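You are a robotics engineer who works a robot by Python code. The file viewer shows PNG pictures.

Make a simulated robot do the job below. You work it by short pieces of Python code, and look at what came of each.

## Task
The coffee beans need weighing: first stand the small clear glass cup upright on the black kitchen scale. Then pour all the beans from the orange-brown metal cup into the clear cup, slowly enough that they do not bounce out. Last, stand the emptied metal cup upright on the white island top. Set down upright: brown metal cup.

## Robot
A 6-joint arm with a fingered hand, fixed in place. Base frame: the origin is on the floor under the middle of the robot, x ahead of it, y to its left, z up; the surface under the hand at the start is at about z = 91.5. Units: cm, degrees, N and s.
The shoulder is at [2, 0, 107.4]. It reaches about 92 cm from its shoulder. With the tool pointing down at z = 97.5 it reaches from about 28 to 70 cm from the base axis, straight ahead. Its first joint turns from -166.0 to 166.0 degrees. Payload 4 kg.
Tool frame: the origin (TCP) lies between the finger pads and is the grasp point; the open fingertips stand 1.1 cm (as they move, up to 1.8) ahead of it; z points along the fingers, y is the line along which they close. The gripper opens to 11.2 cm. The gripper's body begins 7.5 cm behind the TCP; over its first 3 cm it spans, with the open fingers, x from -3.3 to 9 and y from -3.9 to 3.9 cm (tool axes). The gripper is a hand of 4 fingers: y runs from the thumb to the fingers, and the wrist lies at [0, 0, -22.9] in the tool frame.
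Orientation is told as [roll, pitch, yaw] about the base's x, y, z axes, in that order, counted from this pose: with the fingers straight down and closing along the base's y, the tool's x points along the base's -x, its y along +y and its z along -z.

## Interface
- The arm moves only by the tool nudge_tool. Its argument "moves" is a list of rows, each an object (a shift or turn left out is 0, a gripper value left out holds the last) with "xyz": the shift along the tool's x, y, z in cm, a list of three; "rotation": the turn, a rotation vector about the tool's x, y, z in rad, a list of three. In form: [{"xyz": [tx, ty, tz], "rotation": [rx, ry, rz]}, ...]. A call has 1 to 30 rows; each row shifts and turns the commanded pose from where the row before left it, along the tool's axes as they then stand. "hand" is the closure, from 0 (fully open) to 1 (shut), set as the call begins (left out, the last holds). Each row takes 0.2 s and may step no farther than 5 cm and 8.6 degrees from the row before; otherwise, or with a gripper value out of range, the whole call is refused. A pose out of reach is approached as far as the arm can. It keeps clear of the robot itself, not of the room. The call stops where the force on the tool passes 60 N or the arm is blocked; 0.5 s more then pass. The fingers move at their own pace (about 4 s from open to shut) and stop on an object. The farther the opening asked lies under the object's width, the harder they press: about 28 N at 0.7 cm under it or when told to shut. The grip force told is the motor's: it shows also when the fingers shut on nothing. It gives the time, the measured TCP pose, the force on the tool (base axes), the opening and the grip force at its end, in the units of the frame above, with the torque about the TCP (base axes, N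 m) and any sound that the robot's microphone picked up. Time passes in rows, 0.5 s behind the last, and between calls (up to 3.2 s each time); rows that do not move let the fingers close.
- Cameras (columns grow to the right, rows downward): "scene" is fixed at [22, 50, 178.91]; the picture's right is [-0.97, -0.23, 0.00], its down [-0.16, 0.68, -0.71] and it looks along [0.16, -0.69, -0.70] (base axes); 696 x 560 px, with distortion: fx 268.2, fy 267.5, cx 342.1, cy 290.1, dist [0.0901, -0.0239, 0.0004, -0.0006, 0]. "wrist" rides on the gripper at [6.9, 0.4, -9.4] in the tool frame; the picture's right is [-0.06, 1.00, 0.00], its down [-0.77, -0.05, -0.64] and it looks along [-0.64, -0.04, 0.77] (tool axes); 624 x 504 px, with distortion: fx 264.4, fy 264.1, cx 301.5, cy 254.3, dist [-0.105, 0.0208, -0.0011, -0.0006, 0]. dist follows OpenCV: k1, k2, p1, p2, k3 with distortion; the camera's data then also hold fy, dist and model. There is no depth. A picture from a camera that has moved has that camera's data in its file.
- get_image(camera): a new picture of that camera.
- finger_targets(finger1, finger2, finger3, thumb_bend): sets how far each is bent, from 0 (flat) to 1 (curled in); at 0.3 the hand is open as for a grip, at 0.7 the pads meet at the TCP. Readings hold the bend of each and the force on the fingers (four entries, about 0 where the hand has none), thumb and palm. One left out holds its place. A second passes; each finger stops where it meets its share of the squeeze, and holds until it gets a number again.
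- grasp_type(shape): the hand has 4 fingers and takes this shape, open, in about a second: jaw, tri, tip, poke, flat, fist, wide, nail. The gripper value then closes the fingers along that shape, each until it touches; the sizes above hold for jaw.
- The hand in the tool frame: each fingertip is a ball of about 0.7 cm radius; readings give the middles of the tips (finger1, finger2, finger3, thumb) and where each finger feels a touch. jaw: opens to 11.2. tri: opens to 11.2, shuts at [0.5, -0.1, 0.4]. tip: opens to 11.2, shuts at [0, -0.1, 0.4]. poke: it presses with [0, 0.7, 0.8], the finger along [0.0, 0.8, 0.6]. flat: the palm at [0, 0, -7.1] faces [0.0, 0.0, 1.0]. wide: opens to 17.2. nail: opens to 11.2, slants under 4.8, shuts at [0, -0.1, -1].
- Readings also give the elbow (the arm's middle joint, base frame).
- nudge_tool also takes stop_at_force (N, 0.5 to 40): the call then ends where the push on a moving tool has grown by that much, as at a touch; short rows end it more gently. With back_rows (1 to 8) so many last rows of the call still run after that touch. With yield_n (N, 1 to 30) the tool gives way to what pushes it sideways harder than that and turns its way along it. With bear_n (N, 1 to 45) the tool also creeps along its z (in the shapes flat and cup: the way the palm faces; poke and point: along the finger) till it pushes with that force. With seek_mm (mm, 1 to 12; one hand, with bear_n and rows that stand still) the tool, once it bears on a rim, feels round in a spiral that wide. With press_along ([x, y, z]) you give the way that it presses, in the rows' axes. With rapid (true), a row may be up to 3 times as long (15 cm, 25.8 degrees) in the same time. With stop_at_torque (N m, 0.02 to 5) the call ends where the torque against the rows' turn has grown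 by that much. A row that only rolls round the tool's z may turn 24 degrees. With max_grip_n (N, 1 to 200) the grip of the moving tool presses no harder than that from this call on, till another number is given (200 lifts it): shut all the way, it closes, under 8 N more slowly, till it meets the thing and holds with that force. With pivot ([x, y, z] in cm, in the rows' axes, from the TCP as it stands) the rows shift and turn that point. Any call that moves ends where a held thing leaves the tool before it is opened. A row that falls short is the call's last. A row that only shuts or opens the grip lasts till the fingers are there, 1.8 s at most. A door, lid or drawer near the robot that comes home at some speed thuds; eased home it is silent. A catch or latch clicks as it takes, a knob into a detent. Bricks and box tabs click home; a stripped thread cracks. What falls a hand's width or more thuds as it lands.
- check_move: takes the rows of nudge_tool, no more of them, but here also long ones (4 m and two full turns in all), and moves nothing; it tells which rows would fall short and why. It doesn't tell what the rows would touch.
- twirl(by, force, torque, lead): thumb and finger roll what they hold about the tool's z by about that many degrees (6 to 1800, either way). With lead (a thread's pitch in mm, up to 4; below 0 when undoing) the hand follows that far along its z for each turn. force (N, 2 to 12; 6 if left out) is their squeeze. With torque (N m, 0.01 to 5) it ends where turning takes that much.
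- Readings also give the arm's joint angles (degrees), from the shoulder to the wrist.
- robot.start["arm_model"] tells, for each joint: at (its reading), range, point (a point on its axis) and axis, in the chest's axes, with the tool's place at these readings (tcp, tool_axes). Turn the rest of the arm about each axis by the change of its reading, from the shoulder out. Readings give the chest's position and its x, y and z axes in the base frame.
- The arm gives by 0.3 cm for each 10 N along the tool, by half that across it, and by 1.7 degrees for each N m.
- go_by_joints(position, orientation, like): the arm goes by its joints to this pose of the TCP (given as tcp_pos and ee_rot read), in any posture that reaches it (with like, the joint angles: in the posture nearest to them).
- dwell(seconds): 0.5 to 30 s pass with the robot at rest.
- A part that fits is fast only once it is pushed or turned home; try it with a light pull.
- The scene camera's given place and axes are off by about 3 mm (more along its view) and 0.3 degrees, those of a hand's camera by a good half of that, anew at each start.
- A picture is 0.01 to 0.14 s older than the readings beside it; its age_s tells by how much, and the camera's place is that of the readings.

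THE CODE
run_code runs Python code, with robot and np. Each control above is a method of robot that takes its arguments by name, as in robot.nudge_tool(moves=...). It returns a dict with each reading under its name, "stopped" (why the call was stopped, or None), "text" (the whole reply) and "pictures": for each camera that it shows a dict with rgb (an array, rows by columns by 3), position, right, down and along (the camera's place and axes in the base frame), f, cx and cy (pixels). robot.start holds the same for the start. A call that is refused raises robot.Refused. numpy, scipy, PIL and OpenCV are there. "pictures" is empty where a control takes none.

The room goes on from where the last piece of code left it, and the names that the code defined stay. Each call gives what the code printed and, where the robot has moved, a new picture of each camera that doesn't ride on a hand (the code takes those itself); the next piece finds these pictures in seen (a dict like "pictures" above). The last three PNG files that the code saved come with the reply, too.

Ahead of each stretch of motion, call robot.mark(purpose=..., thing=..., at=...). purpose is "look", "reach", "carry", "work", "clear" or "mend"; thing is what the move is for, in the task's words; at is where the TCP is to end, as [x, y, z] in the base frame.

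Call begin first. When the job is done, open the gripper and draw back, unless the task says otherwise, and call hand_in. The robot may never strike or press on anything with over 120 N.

Request:
begin()

```text
The code runs in /workdir/runs/start0.
time: 0.0
tcp_pos: [27.36, -17.79, 139.23]
ee_rot: [-0.2, 0.0, -0.1]
contact_force: [-0.3, 0.0, 0.5]
moment: [-0.01, 0.0, 0.02]
width: 11.22
grasp_force: 0.0
shape: jaw
bend: [0.3, 0.3, 0.3, 0.3]
finger forces: [0.0, 0.0, 0.0, 0.0, 0.1, 0.0]
fingertips: [[1.89, 6.26, 0.49], [0.03, 6.15, 0.37], [-1.94, 6.21, 0.47], [0.0, -6.41, 0.33]]
joint angles: [34.9, 2.3, 0.0, 62.8, -0.2, 114.9, -124.7]
elbow: [6.09, -2.89, 146.0]
chest position: [-0.09, 0.0, 107.45]
chest axes: [[1.0, -0.0002, 0.0], [0.0002, 1.0, 0.0], [0.0, 0.0, 1.0]]
at 0 s; pictures: scene
```

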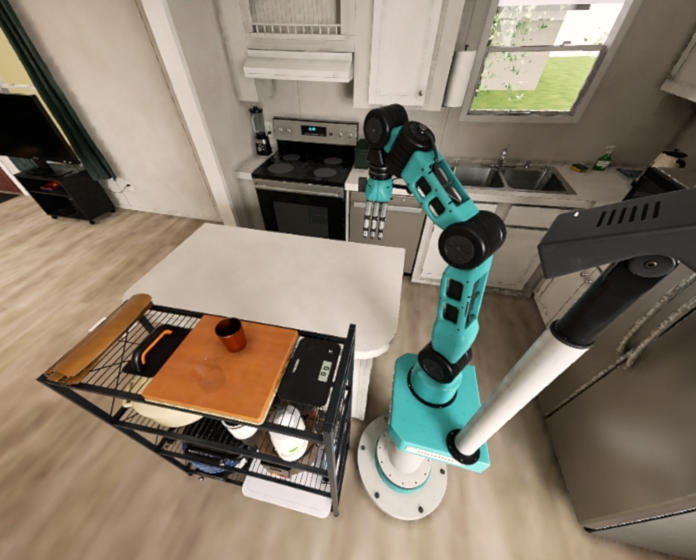

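```python
from PIL import Image
import cv2
print(robot.start.keys())
print(robot.start['arm_model'])
s=robot.get_image(camera='scene'); w=robot.get_image(camera='wrist')
print(s.keys())
S=s['pictures']['scene']; W=w['pictures']['wrist']
print({k:v for k,v in S.items() if k!='rgb'}); print({k:v for k,v in W.items() if k!='rgb'})
def crop(P,box,sc,name):
    im=Image.fromarray(P['rgb']).crop(box); im=im.resize((im.width*sc,im.height*sc),Image.LANCZOS); im.save(name)
crop(S,(120,290,370,450),5,'a.png')
crop(W,(0,0,624,504),2,'w.png')
```

```text
dict_keys(['stopped', 'text', 'time', 'tcp_pos', 'ee_rot', 'contact_force', 'moment', 'width', 'grasp_force', 'shape', 'bend', 'finger forces', 'fingertips', 'joint angles', 'elbow', 'chest position', 'chest axes', 'pictures', 'arm_model'])
{'at': [34.9, 2.28, 0.0, 62.76, -0.19, 114.91, -124.68], 'range': [[-164.0, 164.0], [-84.0, 118.0], [0.0, 0.0], [2.0, 147.0], [-84.0, 84.0], [-115.0, 115.0], [-172.0, 172.0]], 'point': [[2.0, 0.0, -16.47], [2.0, 0.0, 0.0], [2.38, -0.27, 11.64], [6.32, -3.02, 38.67], [21.68, -13.73, 51.49], [27.47, -17.73, 54.77], [27.47, -17.75, 47.77]], 'axis': [[0.0, 0.0, -1.0], [0.5721, 0.8202, 0.0], [0.0, 0.0, 0.0], [0.5721, 0.8202, 0.0], [0.3461, -0.2414, -0.9066], [0.5696, 0.8219, -0.0014], [-0.0001, -0.0016, -1.0]], 'slides': [False, False, False, False, False, False, False], 'tcp': [27.47, -17.77, 31.9], 'tool_axes': [[-1.0, 0.0007, 0.0001], [0.0007, 1.0, -0.0016], [-0.0001, -0.0016, -1.0]]}
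dict_keys(['stopped', 'text', 'taken', 'pictures'])
{'position': array([ 22.  ,  50.  , 178.91]), 'right': array([-0.9743, -0.2254,  0.    ]), 'down': array([-0.1583,  0.6844, -0.7117]), 'along': array([ 0.1604, -0.6934, -0.7025]), 'f': 268.2, 'cx': 342.1, 'cy': 290.1, 'fy': 267.5, 'dist': array([ 0.0901, -0.0239,  0.0004, -0.0006,  0.    ]), 'model': 'radial', 'age_s': 0.097}
{'position': array([ 20.35, -17.29, 148.74]), 'right': array([ 0.064 ,  0.9979, -0.002 ]), 'down': array([ 0.7656, -0.0478,  0.6415]), 'along': array([ 0.6401, -0.0426, -0.7671]), 'f': 264.4, 'cx': 301.5, 'cy': 254.3, 'fy': 264.1, 'dist': array([-0.105 ,  0.0208, -0.0011, -0.0006,  0.    ]), 'model': 'radial', 'age_s': 0.029}
at 0 s; pictures: a.png, w.png
```

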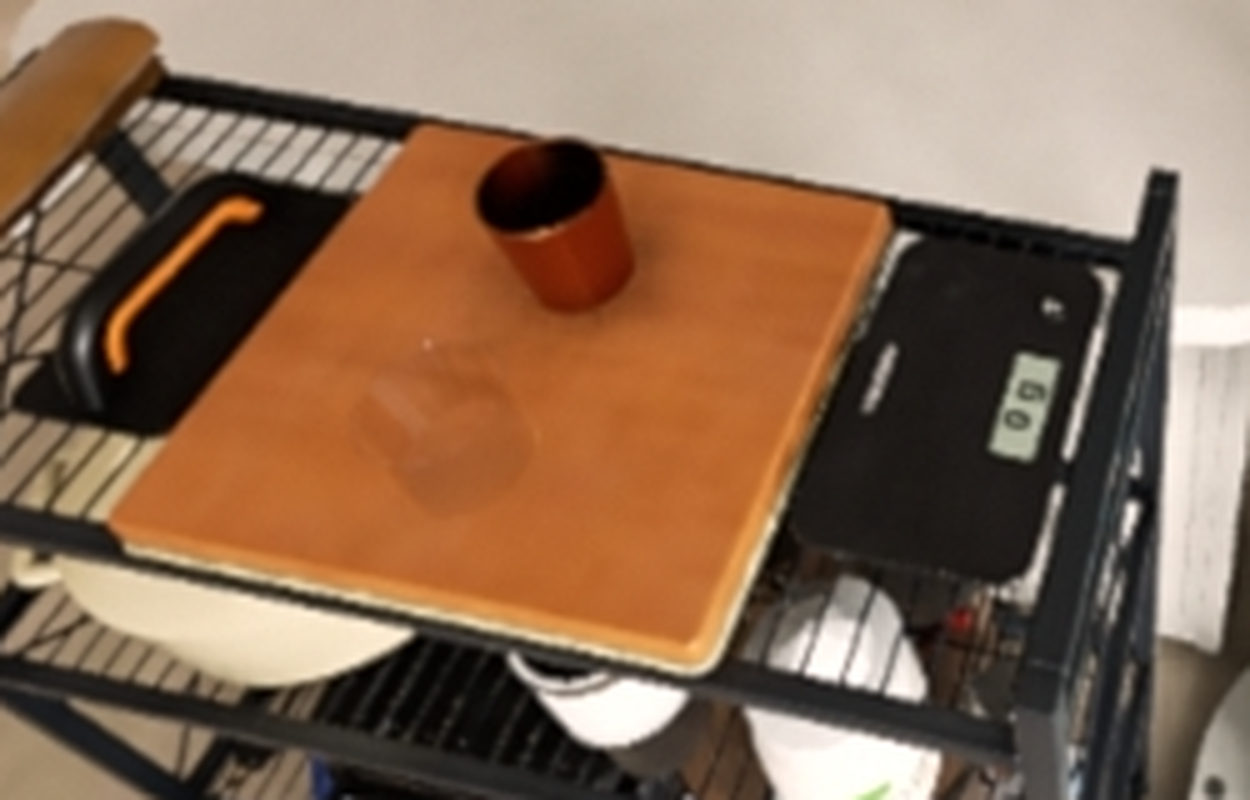

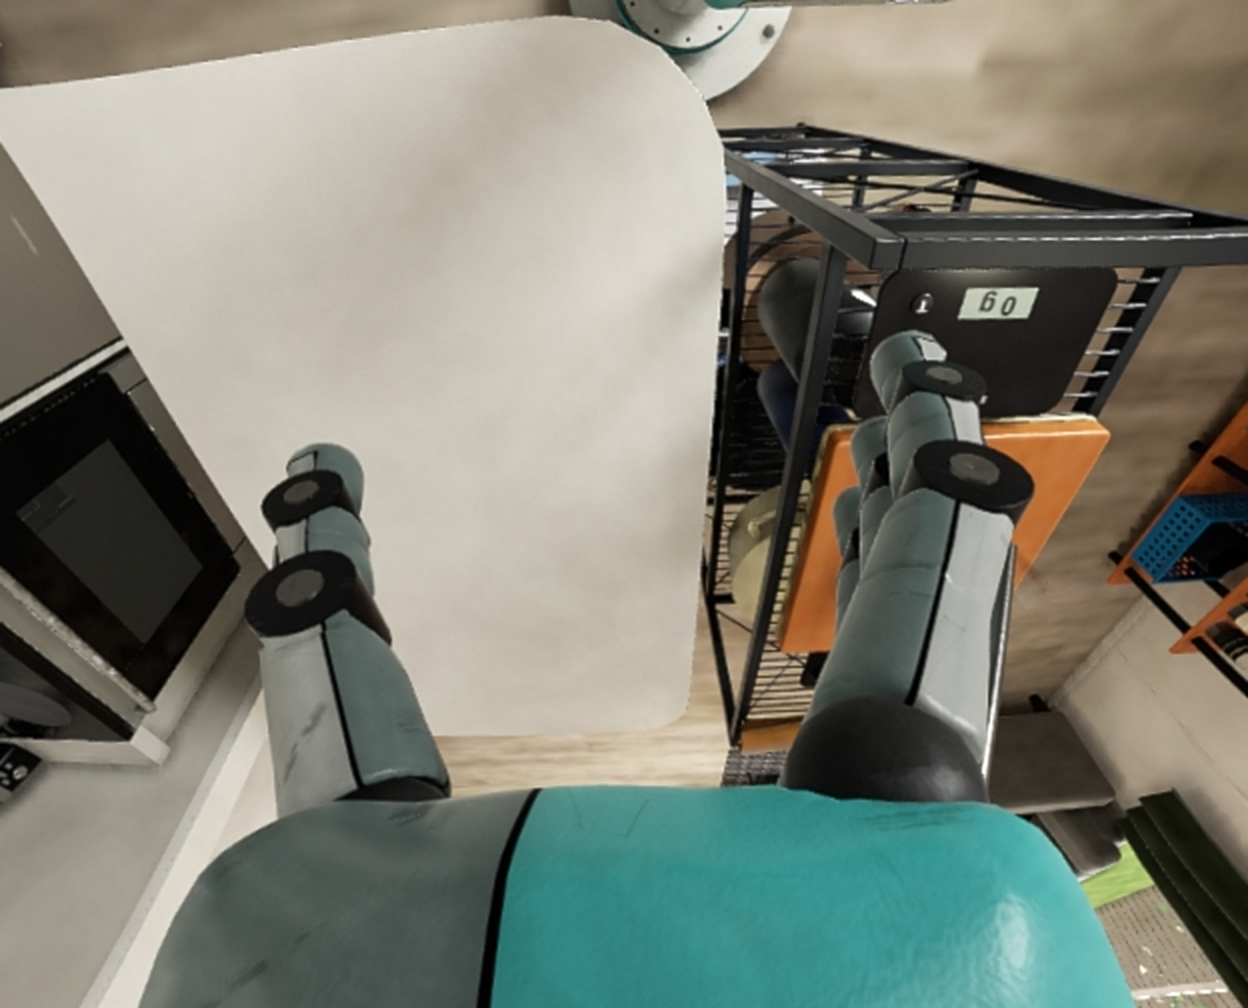

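```python
from scipy.spatial.transform import Rotation as Rot
def K(P): return np.array([[P['f'],0,P['cx']],[0,P['fy'],P['cy']],[0,0,1.]])
def Rc(P): return np.array([P['right'],P['down'],P['along']],float)
def ray(P,u,v):
    p=cv2.undistortPointsIter(np.array([[[u,v]]],float),K(P),np.array(P['dist'],float),None,None,(3,100,1e-9))[0,0]
    d=Rc(P).T@np.array([p[0],p[1],1]); return np.array(P['position'],float),d/np.linalg.norm(d)
def atz(P,u,v,z):
    o,d=ray(P,u,v); return o+d*(z-o[2])/d[2]
def proj(P,X):
    X=np.atleast_2d(np.array(X,float)); c=(X-P['position'])@Rc(P).T
    return cv2.projectPoints(c,np.zeros(3),np.zeros(3),K(P),np.array(P['dist'],float))[0][:,0]
def tri(*obs):
    A=np.zeros((3,3));b=np.zeros(3);rs=[ray(*o) for o in obs]
    for o,d in rs:
        M=np.eye(3)-np.outer(d,d);A+=M;b+=M@o
    X=np.linalg.solve(A,b)
    return X.round(2),[round(float(np.linalg.norm(np.cross(X-o,d))),2) for o,d in rs]
np.set_printoptions(precision=2,suppress=True)
def sa(u,v): return (S,120+(u+.5)/5-.5,290+(v+.5)/5-.5)
def wa(u,v): return (W,(u+.5)/2-.5,(v+.5)/2-.5)
for n,a,b in [('T',(1052,307),(923,303)),('disp1',(1061,358),(965,288)),('disp2',(1017,351),(958,319)),('disp3',(1035,463),(1037,288)),('disp4',(988,455),(1029,318)),('post',(1165,175),(888,252)),('board near +y',(703,655),(1109,434)),('board near -y',(888,210),(829,432)),('board far -y',(418,127),(782,651))]:
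    print(n,tri(sa(*a),wa(*b)))
Ss=[robot.get_image(camera='scene')['pictures']['scene']['rgb'].astype(float) for i in range(8)]
Sm=dict(S); Sm['rgb']=np.mean(Ss,0).astype(np.uint8)
crop(Sm,(180,305,270,405),11,'a.png')
crop(W,(400,90,624,240),6,'w.png')
```

```text
T (array([ 35.27,   6.88, 108.16]), [0.51, 0.51])
disp1 (array([ 34.  ,  10.03, 108.13]), [0.38, 0.38])
disp2 (array([ 36.56,  10.24, 108.2 ]), [0.45, 0.45])
disp3 (array([ 33.98,  16.39, 107.84]), [0.21, 0.21])
disp4 (array([ 36.51,  16.63, 107.99]), [0.32, 0.32])
post (array([ 29.8 ,   0.04, 114.14]), [0.51, 0.51])
board near +y (array([ 47.4 ,  29.63, 108.66]), [0.09, 0.09])
board near -y (array([ 47.62,   1.86, 107.36]), [0.63, 0.63])
board far -y (array([ 80.66,   2.51, 108.13]), [0.26, 0.26])
at 0 s; pictures: a.png, w.png
```

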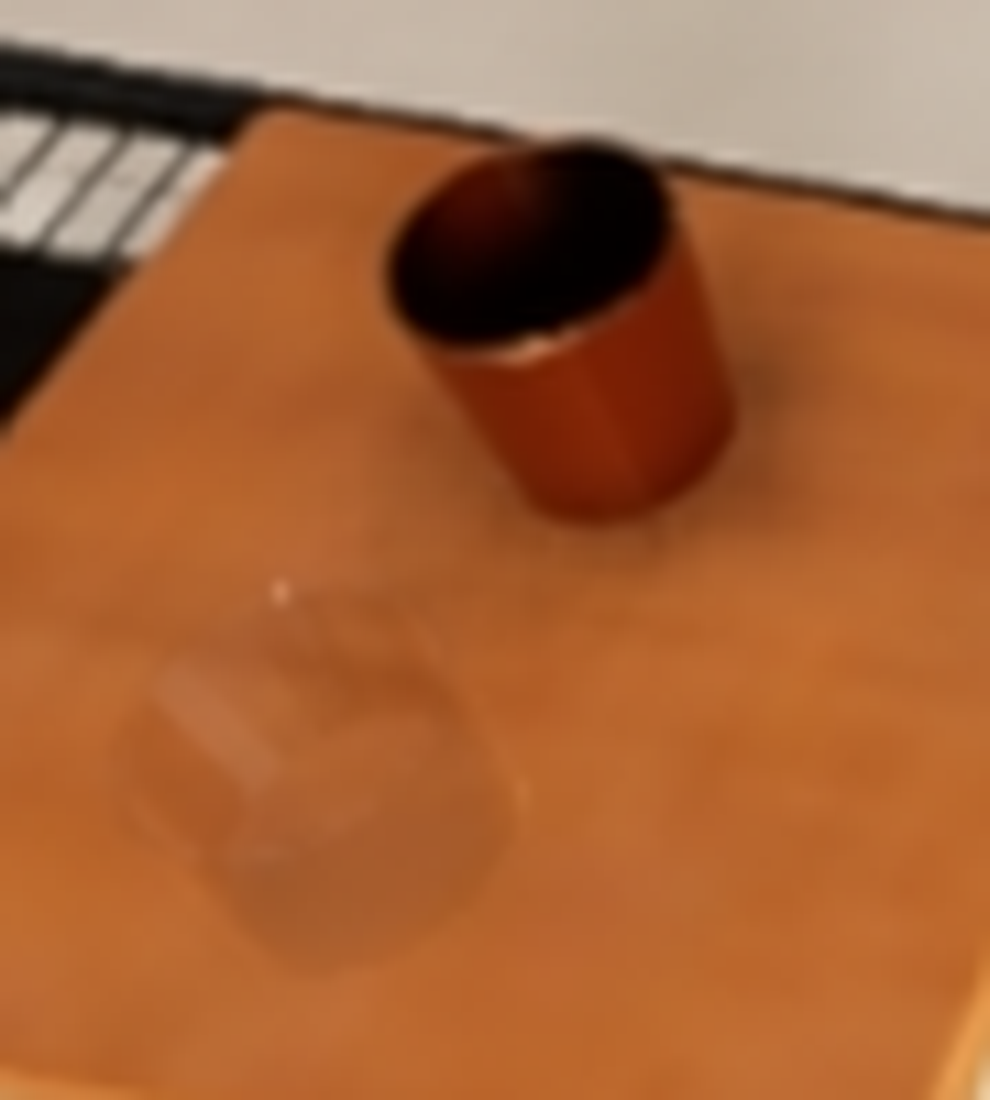

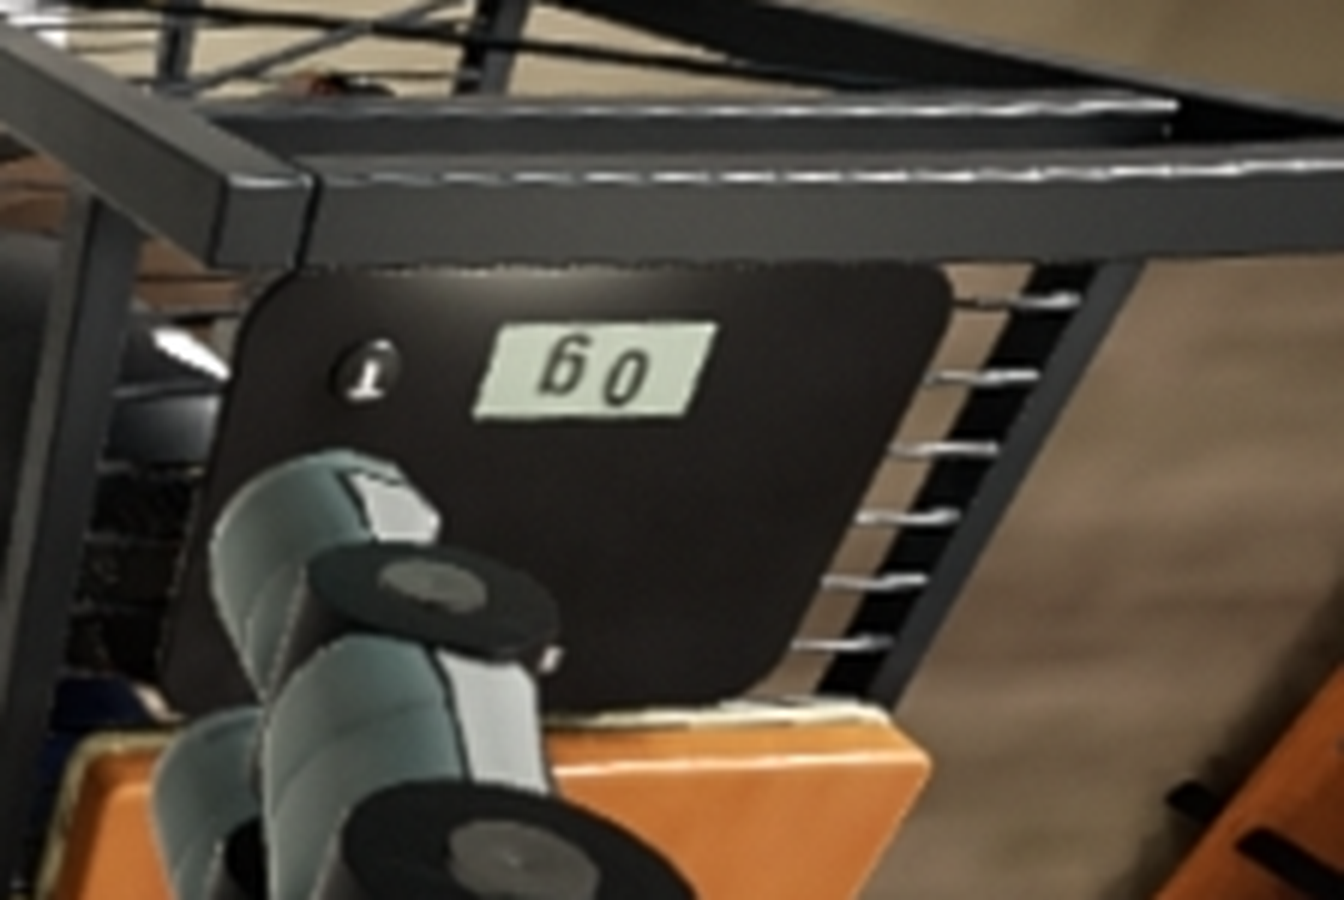

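```python
from scipy.optimize import least_squares
def cp(box,sc): return lambda u,v:(box[0]+(u+.5)/sc-.5,box[1]+(v+.5)/sc-.5)
def fitc(P,pts,z):
    X=np.array([atz(P,u,v,z)[:2] for u,v in pts])
    r=least_squares(lambda p:np.linalg.norm(X-p[:2],axis=1)-p[2],[*X.mean(0),3])
    return r.x,np.abs(r.fun).max().round(2)
c=cp((180,305),11)
rim=[c(*p) for p in [(385,275),(410,210),(480,162),(580,137),(650,160),(677,210),(640,285),(545,345),(470,358),(415,330)]]
bot=[c(*p) for p in [(540,508),(590,526),(650,512),(710,468),(738,410)]]
for z in (114,115,116,117,118): print(z,fitc(S,rim,z))
print('bot',fitc(S,bot,108.5))
grim=[c(*p) for p in [(110,770),(150,680),(280,592),(370,590),(430,640),(270,853),(170,850)]]
gbot=[c(*p) for p in [(250,945),(320,978),(420,945),(490,885),(522,800)]]
for z in (112,113,114,115,116): print(z,fitc(S,grim,z))
print('gbot',fitc(S,gbot,108.5))
for p in [(915,237),(1100,270),(1025,585),(785,535),(880,378)]: print(atz(*sa(*p),108))
a=np.mean(Ss,0)[345:405,180:240]
g=a[...,2]/a[...,0]; g2=a.sum(2)
def nm(g): lo,hi=np.percentile(g,[2,96]); return np.clip((g-lo)/(hi-lo)*255,0,255).astype(np.uint8)
Image.fromarray(np.hstack([nm(g),nm(g2)])).resize((1440,720),Image.BICUBIC).save('a.png')
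```

```text
114 (array([66.5 ,  8.72,  3.67]), np.float64(0.13))
115 (array([65.82,  9.35,  3.61]), np.float64(0.13))
116 (array([65.13,  9.99,  3.55]), np.float64(0.13))
117 (array([64.45, 10.62,  3.5 ]), np.float64(0.13))
118 (array([63.76, 11.26,  3.44]), np.float64(0.13))
bot (array([64.3 , 10.67,  2.92]), np.float64(0.07))
112 (array([66.17, 21.79,  3.58]), np.float64(0.06))
113 (array([65.51, 22.21,  3.53]), np.float64(0.06))
114 (array([64.85, 22.63,  3.48]), np.float64(0.06))
115 (array([64.19, 23.05,  3.42]), np.float64(0.06))
116 (array([63.53, 23.48,  3.37]), np.float64(0.06))
gbot (array([64.12, 22.83,  3.3 ]), np.float64(0.07))
[ 45.64   3.59 108.  ]
[ 33.58   3.39 108.  ]
[ 32.91  22.85 108.  ]
[ 46.01  23.11 108.  ]
[ 44.34  13.42 108.  ]
at 0 s; pictures: a.png
```

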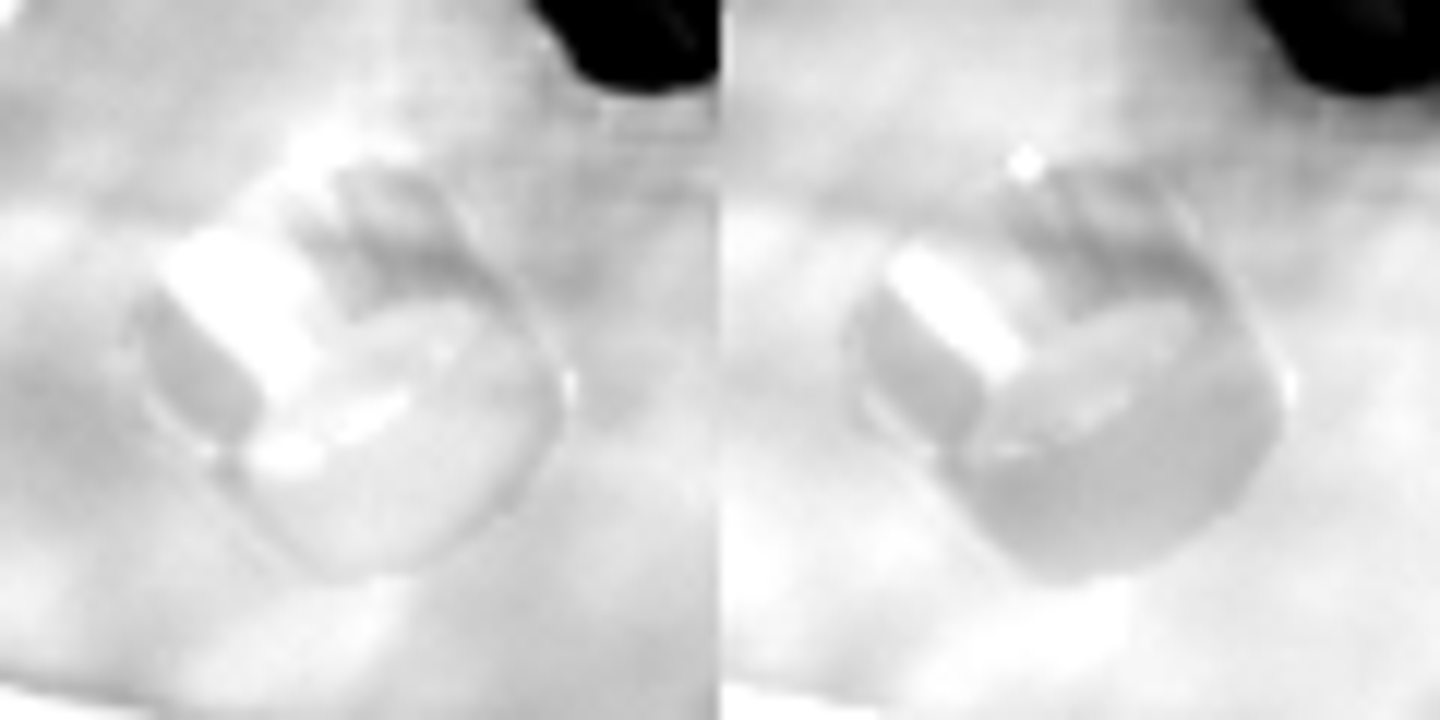

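```python
AM=robot.start['arm_model']; q_at=np.array(AM['at']); PT=np.array(AM['point'])+[-0.09,0,107.4]; AX=np.array(AM['axis']); RG=np.array(AM['range'])
T0=np.array(AM['tcp'])+[-0.09,0,107.4]; R0=np.array(AM['tool_axes']).T; J=[0,1,3,4,5,6]
def rv(v): return cv2.Rodrigues(np.array(v,float))[0]
def lg(R): return Rot.from_matrix(R).as_rotvec()
def fk(q,pts=False):
    R=np.eye(3);t=np.zeros(3);P=[]
    for i in J:
        P.append(R@PT[i]+t)
        Ri=rv(AX[i]/np.linalg.norm(AX[i])*np.radians(q[i]-q_at[i])); t=t+R@(PT[i]-Ri@PT[i]); R=R@Ri
    return (R@T0+t,R@R0,P) if pts else (R@T0+t,R@R0)
def ik(p,R,q0):
    def f(x):
        q=np.zeros(7);q[J]=x;a,B=fk(q);return np.r_[a-p,20*cv2.Rodrigues(B@R.T)[0][:,0]]
    r=least_squares(f,np.clip(np.array(q0,float)[J],RG[J,0]+.1,RG[J,1]-.1),bounds=(RG[J,0],RG[J,1]),max_nfev=40)
    q=np.zeros(7);q[J]=r.x;return q,np.linalg.norm(r.fun)
def Rg(head,al):
    h,a=np.radians([head,al]); z=np.array([np.cos(h)*np.cos(a),np.sin(h)*np.cos(a),-np.sin(a)]); x=np.array([np.cos(h)*np.sin(a),np.sin(h)*np.sin(a),np.cos(a)])
    return np.array([x,np.cross(z,x),z]).T
RB=np.diag([-1.,1,-1])
def Ree(e): return Rot.from_euler('xyz',e,degrees=True).as_matrix()@RB
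def eul(R): return Rot.from_matrix(R@RB.T).as_euler('xyz',degrees=True)
qg=[-15,30,0,90,0,10,90]
for n,p,h,a in [('glass',[64.2,22.9,112],20,50),('scale',[40.5,13.3,111.6],20,50),('metal',[64.3,10.65,113],10,25),('metal',[64.3,10.65,113],35,25),('metal',[64.3,10.65,113],55,20),('isl',[52,-18,96],20,25),('isl',[48,-15,96],45,25)]:
    print(n,h,a,*ik(np.array(p),Rg(h,a),qg))
# hand surface points (tool frame)
def box(a,b,n=5): 
    g=np.stack(np.meshgrid(*[np.linspace(a[i],b[i],n) for i in range(3)]),-1).reshape(-1,3); return g
HP=np.vstack([box([-3.3,-3.9,-12],[9,3.9,-7.5],7),box([-4,-4,-20],[4,4,-11])])
def seg(a,b,n=5): return np.linspace(a,b,n)
FP=np.vstack([np.vstack([seg([x,s*3.95,1],[x,s*4.9,-3]),seg([x,s*4.9,-3],[x,s*3.2,-8])]) for x,s in [(1.9,1),(0,1),(-1.9,1),(0,-1)]])
G=np.array([40.5,13.3]); GTOP=114.4; GR=3.45
def dbox(X,a,b): return np.linalg.norm(np.maximum(np.maximum(np.array(a)-X,X-np.array(b)),0),axis=1)
def dglass(X): return np.hypot(np.maximum(np.linalg.norm(X[:,:2]-G,axis=1)-GR,0),np.maximum(X[:,2]-GTOP,0))
def dcart(X): return np.minimum(np.minimum(dbox(X,[28.5,-1.2,0],[31,32,114.5]),dbox(X,[29,-1.2,0],[95,32,108.7])),X[:,2]-91.5)
def clear(q):
    p,R,P=fk(q,True); H=HP@R.T+p; F=FP@R.T+p; A=np.vstack([seg(P[2],P[3]),seg(P[3],P[4])])
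    return np.array([dglass(H).min(),dglass(F).min()-1,dcart(H).min(),dcart(F).min()-1,min(dcart(A).min(),dglass(A).min())-6])
def pourpose(th,head,al,phi,lip,up=4.0,r=3.5):
    d=np.radians(head+phi); pd=np.array([np.cos(d),np.sin(d),0]); ax=np.cross([0,0,1],pd); Q=rv(ax*np.radians(th))
    return lip-Q@(pd*r+[0,0,up]),Q@Rg(head,al)
res=[]
for al in (15,25):
  for head in (45,60,75,90,105):
    for phi in (-90,-70,-50,50,70,90):
        q=np.array([20,10,0,120,-50,0,90.]);E=0;C=[];Qs=[]
        d=np.radians(head+phi); pd=np.array([np.cos(d),np.sin(d),0])
        for th,b,dz in [(45,3,4),(75,1.7,1.6),(95,1.3,.9),(115,1,.7),(135,.7,.7)]:
            q,e=ik(*pourpose(th,head,al,phi,np.r_[G,GTOP+dz]-pd*b),q);E=max(E,e);C.append(clear(q));Qs.append(q)
            if e>.2:break
        if E<.2:
            Qs=np.array(Qs);m=np.minimum(Qs-RG[:,0],RG[:,1]-Qs)[:,J].min()
            print(al,head,phi,np.min(C,0),round(m),Qs[0][J].round(),Qs[-1][J].round())
```

```text
glass 20 50 [-20.27  30.3    0.    85.05   0.2   24.65  90.13] 6.039613253960852e-14
scale 20 50 [-18.12  -3.8    0.   135.55  -1.22   8.27  88.74] 2.5973698973219858e-11
metal 10 25 [ -9.45  23.33   0.   112.27  -0.53 -20.6   89.58] 4.3944641265813476e-14
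metal 35 25 [  7.65  28.84   0.   104.85 -38.43  -8.91  61.73] 2.3092638912203256e-14
metal 55 20 [ 15.75  40.05   0.    90.19 -62.72   3.49  52.33] 4.3153773435670004e-13
isl 20 25 [ 49.22  47.52   0.   123.38 -61.07 -14.52  17.53] 1.1240283029363507e-13
isl 45 25 [ 52.88  50.57   0.   114.27 -67.3   13.31  10.72] 1.1584243881624591e-12
15 45 50 [5.11 1.62 0.   4.11 7.19] 1 [ 15. -10. 136. -30.   9.  24.] [-64.  17. 128.  83.  16.   2.]
15 60 50 [5.11 1.62 0.   5.02 8.45] 8 [ 23.  -1. 128. -46.  16.  12.] [-64.   9. 139.  74.   3.   2.]
15 75 50 [5.11 1.62 0.   5.06 9.06] 0 [ 25.   9. 118. -57.  24.   6.] [-58.   1. 147.  62. -14.  -5.]
25 60 50 [4.12 1.8  0.   4.28 5.84] 0 [ 13.  -5. 126. -30.  19.  18.] [-66.  18. 140.  84.   4.  11.]
at 0 s; pictures: none, as the robot has not moved
```

```python
import time
t0=time.time();res=[]
for al in (10,18,26):
  for head in range(-60,130,12):
    for phi in (-80,-65,-50,-35,-20,0,20,35,50,65,80):
        q=np.array([20,10,0,120,-50,0,50.]) if head>20 else np.array([-50,10,0,120,50,0,130.]);E=0;C=[];Qs=[]
        d=np.radians(head+phi); pd=np.array([np.cos(d),np.sin(d),0])
        for th,b,dz in [(60,2.3,2.5),(80,1.6,1.3),(95,1.3,.9),(115,1,.7),(130,.7,.7)]:
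            q,e=ik(*pourpose(th,head,al,phi,np.r_[G,GTOP+dz]-pd*b),q);E=max(E,e)
            if e>.2:break
            C.append(clear(q));Qs.append(q)
        if E<.2:
            Qs=np.array(Qs);m=np.minimum(Qs-RG[:,0],RG[:,1]-Qs)[:,J].min()
            if m>4 and np.min(C)>1: print(al,head,phi,np.min(C,0).round(1),round(m),Qs[0][J].round(),Qs[-1][J].round(),round(np.ptp(Qs,axis=0).max()))
print(time.time()-t0)
```

```text
10 60 35 [ 6.6  2.1  2.4  4.5 11.5] 5 [ 10.  -7. 125. -26.  28.  17.] [-59.  15. 114.  79.  31. -14.] 104
10 72 35 [ 6.6  2.1  1.6  5.5 11.9] 15 [ 15.  -1. 120. -37.  32.   9.] [-58.   8. 122.  69.  23. -15.] 107
10 84 35 [ 6.6  2.1  1.3  5.5 12.4] 18 [ 17.   5. 113. -46.  36.   3.] [-56.   1. 129.  60.  14. -19.] 106
10 96 20 [ 7.2  2.8  2.5  6.2 13.6] 13 [ 14.  11. 101. -50.  54.  12.] [-56.  11. 114.  71.  32. -30.] 121
10 96 35 [ 6.6  2.1  1.3  5.5 12.6] 13 [ 18.  12. 105. -55.  42.  -0.] [-50.  -5. 134.  47.   6. -27.] 103
10 108 20 [ 7.2  2.8  2.5  6.2 13.8] 23 [ 13.  17.  92. -60.  58.  11.] [-54.   4. 121.  61.  25. -32.] 121
10 108 35 [ 6.6  2.1  1.3  5.5 12.6] 11 [ 17.  19.  95. -65.  47.  -0.] [-38. -10. 136.  29.  -1. -40.] 95
10 120 20 [ 7.2  2.8  2.5  6.2 14. ] 9 [ 12.  25.  80. -75.  63.  16.] [-50.  -2. 126.  50.  18. -38.] 125
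10 120 35 [ 6.6  2.1  1.3  5.5 12.3] 5 [ 15.  27.  83. -79.  52.   5.] [-20. -12. 137.   4.  -4. -57.] 82
18 96 20 [ 6.2  2.9  1.5  6.1 11.1] 6 [  7.   7. 103. -34.  54.   6.] [-59.  15. 115.  78.  28. -27.] 112
11.059388160705566
at 0 s; pictures: none, as the robot has not moved
```

```python
cur={'p':np.array(robot.start['tcp_pos'],float),'R':Ree(robot.start['ee_rot']),'q':np.array(robot.start['joint angles'],float)}
def rows_of(poses):
    p,R=cur['p'],cur['R'];rows=[]
    for a,B in poses:
        rows.append({'xyz':(R.T@(a-p)).tolist(),'rotation':lg(R.T@B).tolist()});p,R=a,B
    return rows
def show(r):
    print({k:r.get(k) for k in ('stopped','time','tcp_pos','ee_rot','contact_force','moment','width','grasp_force','finger forces','fingertips','joint angles')})
    for l in r['text'].split('\n'):
        if any(w in l.lower() for w in ('sound','touch','heard','micro')): print(l)
def run(poses,**kw):
    r=robot.nudge_tool(moves=rows_of(poses),**kw)
    if r['stopped']: cur['p']=np.array(r['tcp_pos'],float);cur['R']=Ree(r['ee_rot'])
    else: cur['p'],cur['R']=np.array(poses[-1][0],float),poses[-1][1]
    cur['q']=np.array(r['joint angles'],float);show(r);print('cmd',cur['p'],eul(cur['R']));return r
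def ease(n): t=np.arange(1,n+1)/n; return t*t*(3-2*t)
def line(p,R,n,p0=None,R0_=None):
    p0=cur['p'] if p0 is None else p0; R0_=cur['R'] if R0_ is None else R0_; w=lg(R@R0_.T)
    return [(p0+(np.array(p)-p0)*s,rv(w*s)@R0_) for s in ease(n)]
def maxstep(poses):
    r=rows_of(poses);return max(np.linalg.norm(x['xyz']) for x in r),max(np.degrees(np.linalg.norm(x['rotation'])) for x in r)
def pic(cam,n=4):
    Ps=[robot.get_image(camera=cam)['pictures'][cam] for i in range(n)];P=dict(Ps[-1]);P['rgb']=np.mean([x['rgb'] for x in Ps],0).astype(np.uint8);return P
R1=Rg(20,50); pg=np.array([64.2,22.9,111.9])-0.5*R1[:,2]; pre=pg-12*R1[:,2]
q1,e=ik(pre,R1,qg);print(pre,q1,e)
poses=[]
for s in ease(30):
    _,B=fk(cur['q']+(q1-cur['q'])*s); a=cur['p']+(pre-cur['p'])*s+np.array([-3,3,4])*np.sin(np.pi*s); poses.append((a,B))
poses[-1]=(pre,R1)
print(maxstep(poses)); q=cur['q']
for a,B in poses[::3]:
    q,e=ik(a,B,q);print(a,q,round(e,2))
print(robot.check_move(moves=rows_of(poses))['text'])
```

```text
[ 56.65  20.15 121.48] [-20.34  15.     0.    91.45   0.27  33.54  90.12] 4.618527782440651e-14
(np.float64(2.5694808310344825), np.float64(8.46816122996034))
[ 27.42 -17.64 139.21] [  34.65    2.08    0.     63.2    -0.2   114.6  -123.93] 0.0
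[ 28.33 -15.49 138.98] [  30.39    0.06    0.     66.11   -0.34  111.89 -112.29] 0.0
[ 30.14 -11.3  138.46] [ 21.89  -2.98   0.    70.79  -1.91 106.71 -88.01] 0.0
[ 32.77  -5.77 137.54] [ 11.81  -5.09   0.    75.45  -9.58  99.52 -51.  ] 0.0
[ 36.24   0.26 135.92] [  8.73  -1.9    0.    74.97 -49.55  91.46  14.77] 0.0
[ 40.5    6.04 133.42] [-22.91  -0.41   0.    80.76  45.12  75.88 -25.05] 0.0
[ 45.27  11.04 130.16] [-21.93   1.25   0.    87.79  19.17  63.1   23.96] 0.0
[ 49.94  15.07 126.68] [-21.66   5.92   0.    90.76   9.59  50.45  54.42] 0.0
[ 53.79  18.03 123.71] [-21.    10.81   0.    91.71   4.    40.48  75.55] 0.0
[ 56.16  19.79 121.86] [-20.46  14.25   0.    91.56   0.9   34.7   87.65] 0.0
would fall short: row 15, 16, 17, 18, 19, 20, 21, 22, 23, 24, 25, 26, 27, 28 (row 15: joint 4 at its end (1 is at the shoulder); short by 0.9 cm and 3.0 degrees; another posture of the arm reaches the last pose)
fingertips at the last pose, as now bent (base frame): [[60.5, 15.0, 122.4], [59.1, 14.5, 121.2], [57.8, 14.0, 120.0], [54.7, 26.3, 121.4]]
at 0 s; pictures: scene
```

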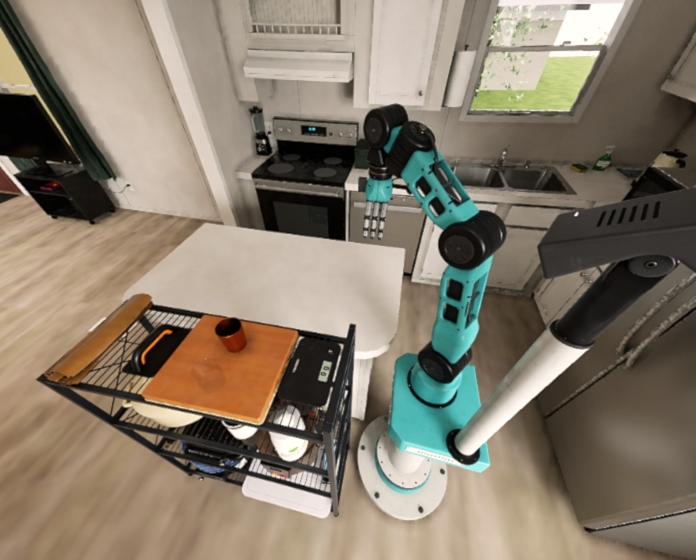

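```python
print([fk(cur['q']+(q1-cur['q'])*s)[0].round(1) for s in np.linspace(0,1,7)])
robot.mark(purpose='reach',thing='small clear glass cup',at=pg.tolist())
r=robot.go_by_joints(position=pre.tolist(),orientation=eul(R1).tolist(),like=q1.tolist());show(r)
cur.update(p=pre.copy(),R=R1,q=np.array(r['joint angles']));print(pre,eul(R1))
W1=pic('wrist');crop(W1,(0,0,624,504),2,'w.png')
```

```text
[array([ 27.4, -17.8, 139.3]), array([ 35.2, -16. , 136. ]), array([ 42.4, -12. , 132.8]), array([ 48.7,  -6. , 129.7]), array([ 53.4,   1.7, 126.8]), array([ 56.1,  10.6, 124. ]), array([ 56.6,  20.2, 121.5])]
{'stopped': None, 'time': 4.5, 'tcp_pos': [56.76, 20.33, 121.53], 'ee_rot': [-0.3, 39.9, -160.2], 'contact_force': [-0.5, 0.7, -0.3], 'moment': [0.02, 0.0, -0.04], 'width': 11.22, 'grasp_force': 0.0, 'finger forces': [0.0, 0.0, 0.0, 0.1, 0.0, 0.0], 'fingertips': [[1.89, 6.26, 0.49], [0.03, 6.15, 0.37], [-1.94, 6.21, 0.47], [0.0, -6.41, 0.33]], 'joint angles': [-20.3, 15.0, 0.0, 91.5, 0.1, 33.6, 90.3]}
[ 56.65  20.15 121.48] [   0.   40. -160.]
at 5 s; pictures: scene, w.png
```

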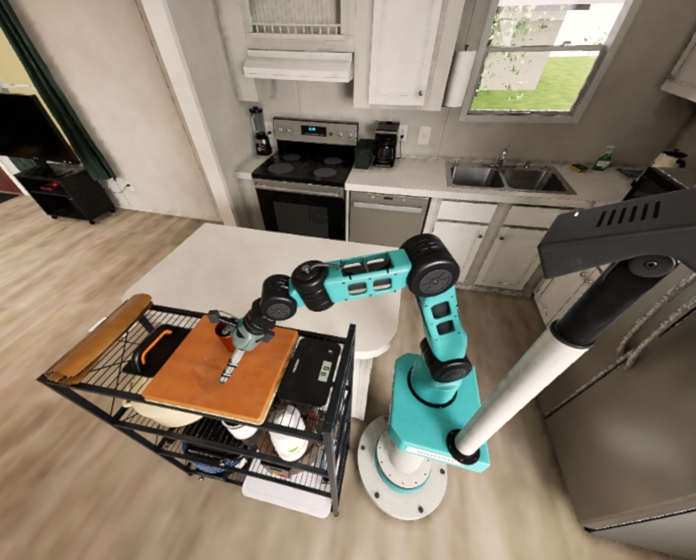

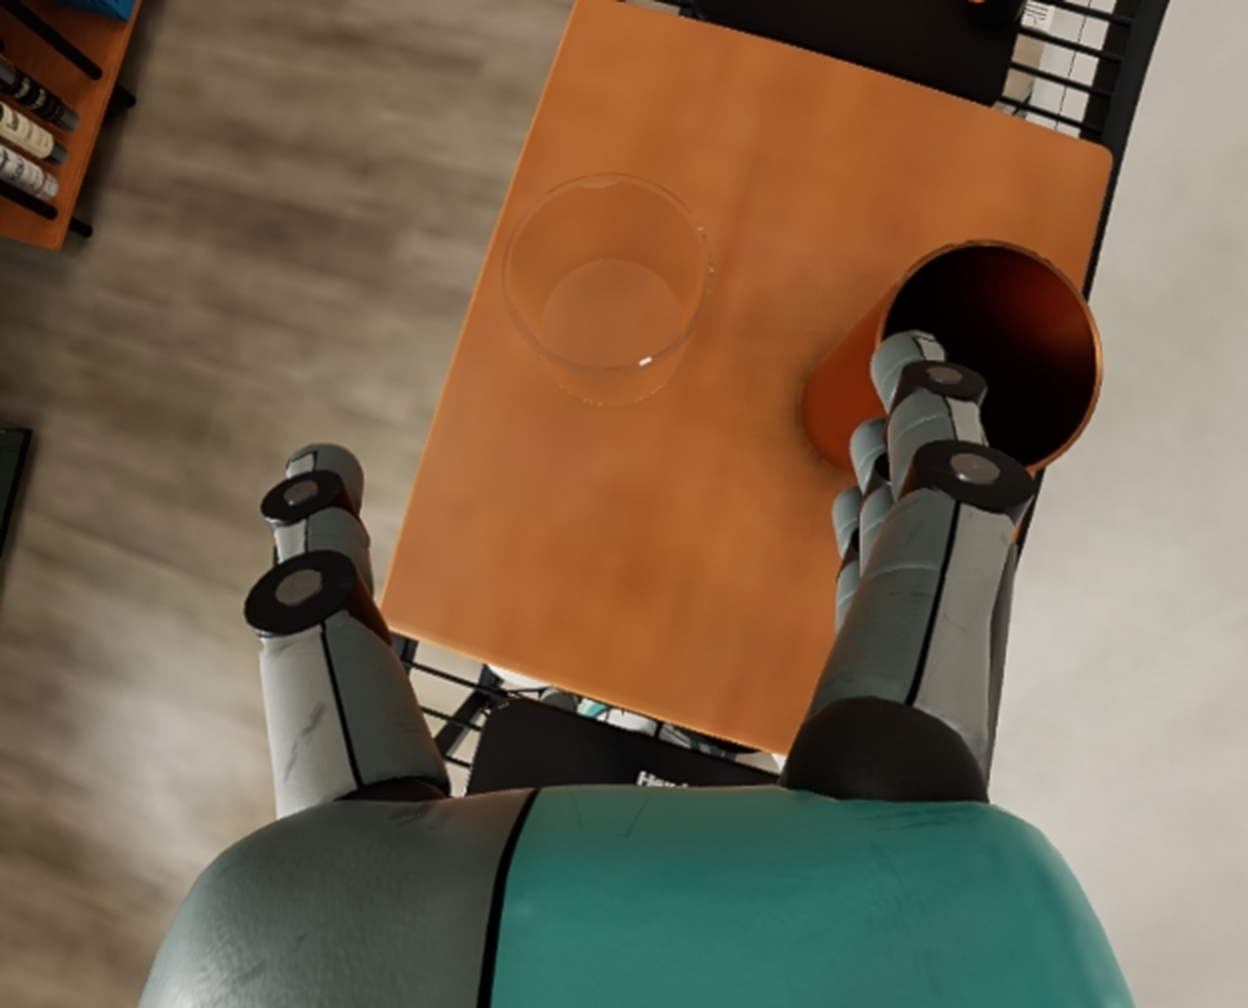

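```python
c2=cp((0,0),2)
grim1=[c2(*p) for p in [(502,268),(530,205),(607,172),(685,203),(714,268),(688,338),(610,373),(532,340)]]
gbot1=[c2(*p) for p in [(608,405),(565,392),(655,388),(682,355)]]
rim1=[c2(*p) for p in [(878,325),(905,272),(980,239),(1060,272),(1103,360),(1087,425),(1045,467)]]
for z in (114,114.5,115,115.5): print(z,fitc(W1,grim1,z),fitc(S,grim,z))
for z in (108,108.5,109): print(z,fitc(W1,gbot1,z),fitc(S,gbot,z))
for z in (116,116.5,117,117.5): print(z,fitc(W1,rim1,z),fitc(S,rim,z))
print(tri((W1,*c2(1111,152)),sa(418,127),wa(782,651)),tri((W1,*c2(383,625)),sa(703,655),wa(1109,434)))
print(tri((W1,*c2(1111,152)),wa(782,651)),tri((W1,*c2(383,625)),wa(1109,434)))
crop(W1,(230,70,380,220),7,'w.png')
crop(pic('scene'),(180,240,380,400),6,'a.png')
```

```text
114 (array([64.25, 22.78,  3.9 ]), np.float64(0.07)) (array([64.85, 22.63,  3.48]), np.float64(0.06))
114.5 (array([64.04, 22.7 ,  3.79]), np.float64(0.07)) (array([64.52, 22.84,  3.45]), np.float64(0.06))
115 (array([63.82, 22.61,  3.69]), np.float64(0.07)) (array([64.19, 23.05,  3.42]), np.float64(0.06))
115.5 (array([63.61, 22.53,  3.59]), np.float64(0.07)) (array([63.86, 23.27,  3.4 ]), np.float64(0.06))
108 (array([64.15, 22.97,  3.82]), np.float64(0.03)) (array([64.42, 22.63,  3.33]), np.float64(0.07))
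108.5 (array([63.99, 22.9 ,  3.74]), np.float64(0.03)) (array([64.12, 22.83,  3.3 ]), np.float64(0.07))
109 (array([63.82, 22.83,  3.66]), np.float64(0.03)) (array([63.82, 23.02,  3.28]), np.float64(0.07))
116 (array([64.46,  9.28,  4.09]), np.float64(0.04)) (array([65.13,  9.99,  3.55]), np.float64(0.13))
116.5 (array([64.21,  9.58,  3.97]), np.float64(0.04)) (array([64.79, 10.31,  3.53]), np.float64(0.13))
117 (array([63.96,  9.88,  3.86]), np.float64(0.04)) (array([64.45, 10.62,  3.5 ]), np.float64(0.13))
117.5 (array([63.72, 10.18,  3.74]), np.float64(0.04)) (array([64.1 , 10.94,  3.47]), np.float64(0.13))
(array([ 80.1 ,   2.25, 108.69]), [0.65, 0.58, 0.42]) (array([ 47.28,  29.4 , 108.7 ]), [0.35, 0.27, 0.18])
(array([ 79.36,   2.07, 109.12]), [0.35, 0.35]) (array([ 47.23,  29.  , 109.1 ]), [0.12, 0.12])
at 5 s; pictures: w.png, a.png
```

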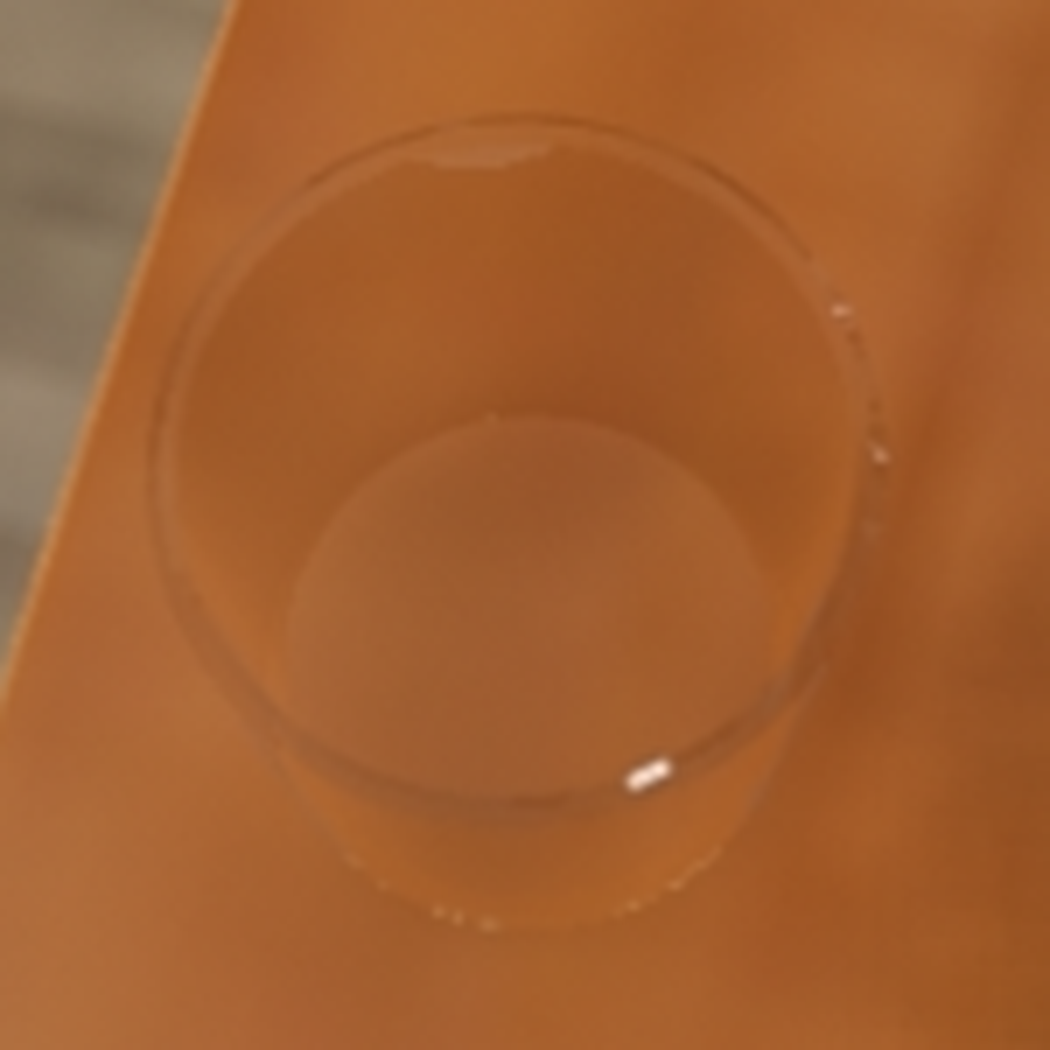

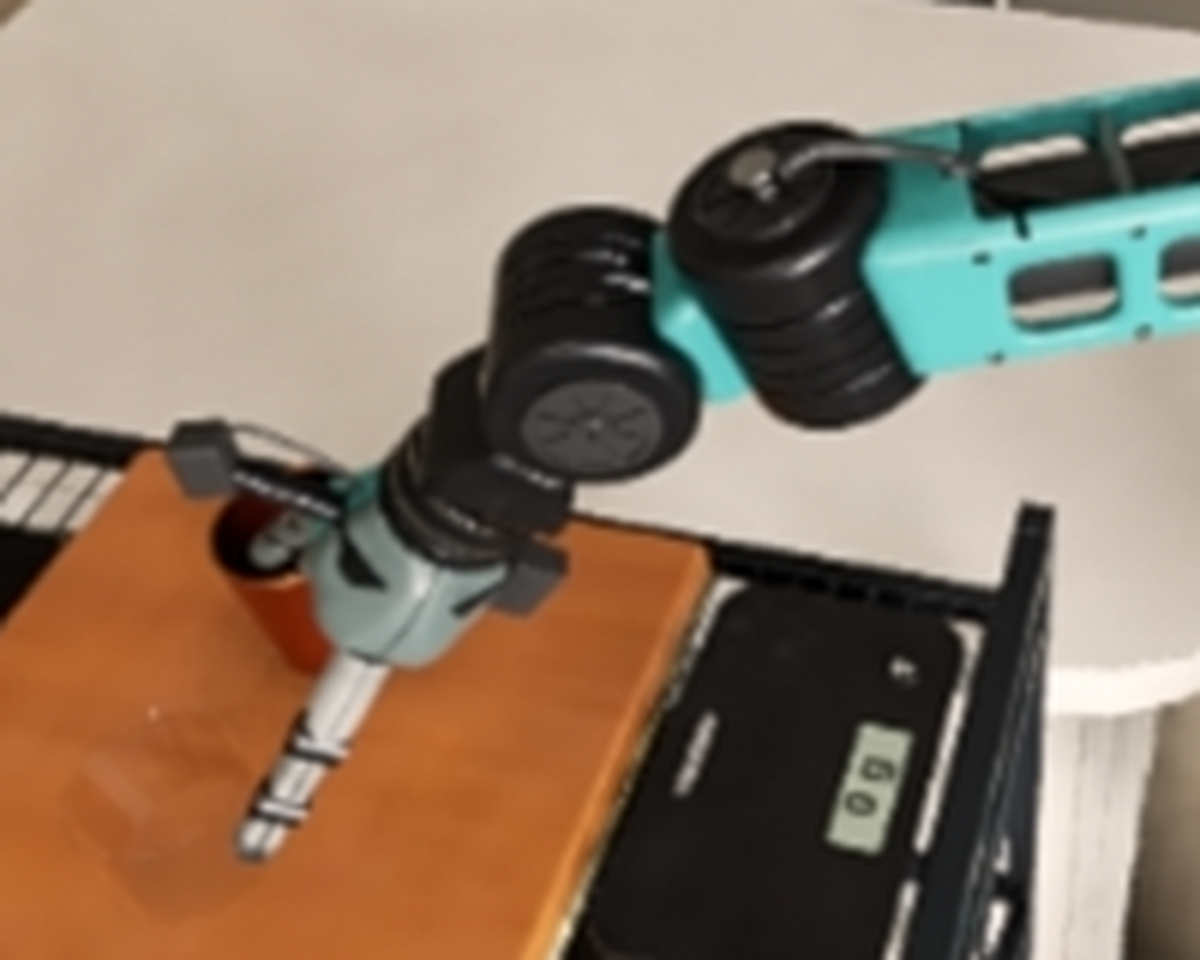

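```python
R1=Rg(18,50); pg=np.array([63.7,22.6,112.3])-0.5*R1[:,2]
robot.mark(purpose='reach',thing='small clear glass cup',at=pg.tolist())
poses=line(pg,R1,12);print(maxstep(poses))
r=run(poses,hand=0.12,max_grip_n=10)
W2=pic('wrist');crop(W2,(0,0,624,504),2,'w.png')
```

```text
(np.float64(1.4028432829851516), np.float64(0.2476851851851877))
{'stopped': None, 'time': 7.2, 'tcp_pos': [63.35, 22.47, 112.61], 'ee_rot': [-0.2, 39.8, -162.0], 'contact_force': [-1.3, -1.5, 0.3], 'moment': [-0.01, 0.01, 0.0], 'width': 9.91, 'grasp_force': 0.0, 'finger forces': [0.0, 0.0, 0.1, 0.1, 0.5, 0.0], 'fingertips': [[1.88, 5.67, 0.5], [0.02, 5.63, 0.56], [-1.91, 5.5, 0.56], [0.0, -5.71, 0.32]], 'joint angles': [-20.9, 28.7, 0.0, 86.5, 1.8, 25.1, 91.5]}
touch: [-, -, -, [0.46, -6.4, 0.97]]
cmd [ 63.39  22.5  112.68] [   0.   40. -162.]
at 7 s; pictures: scene, w.png
```

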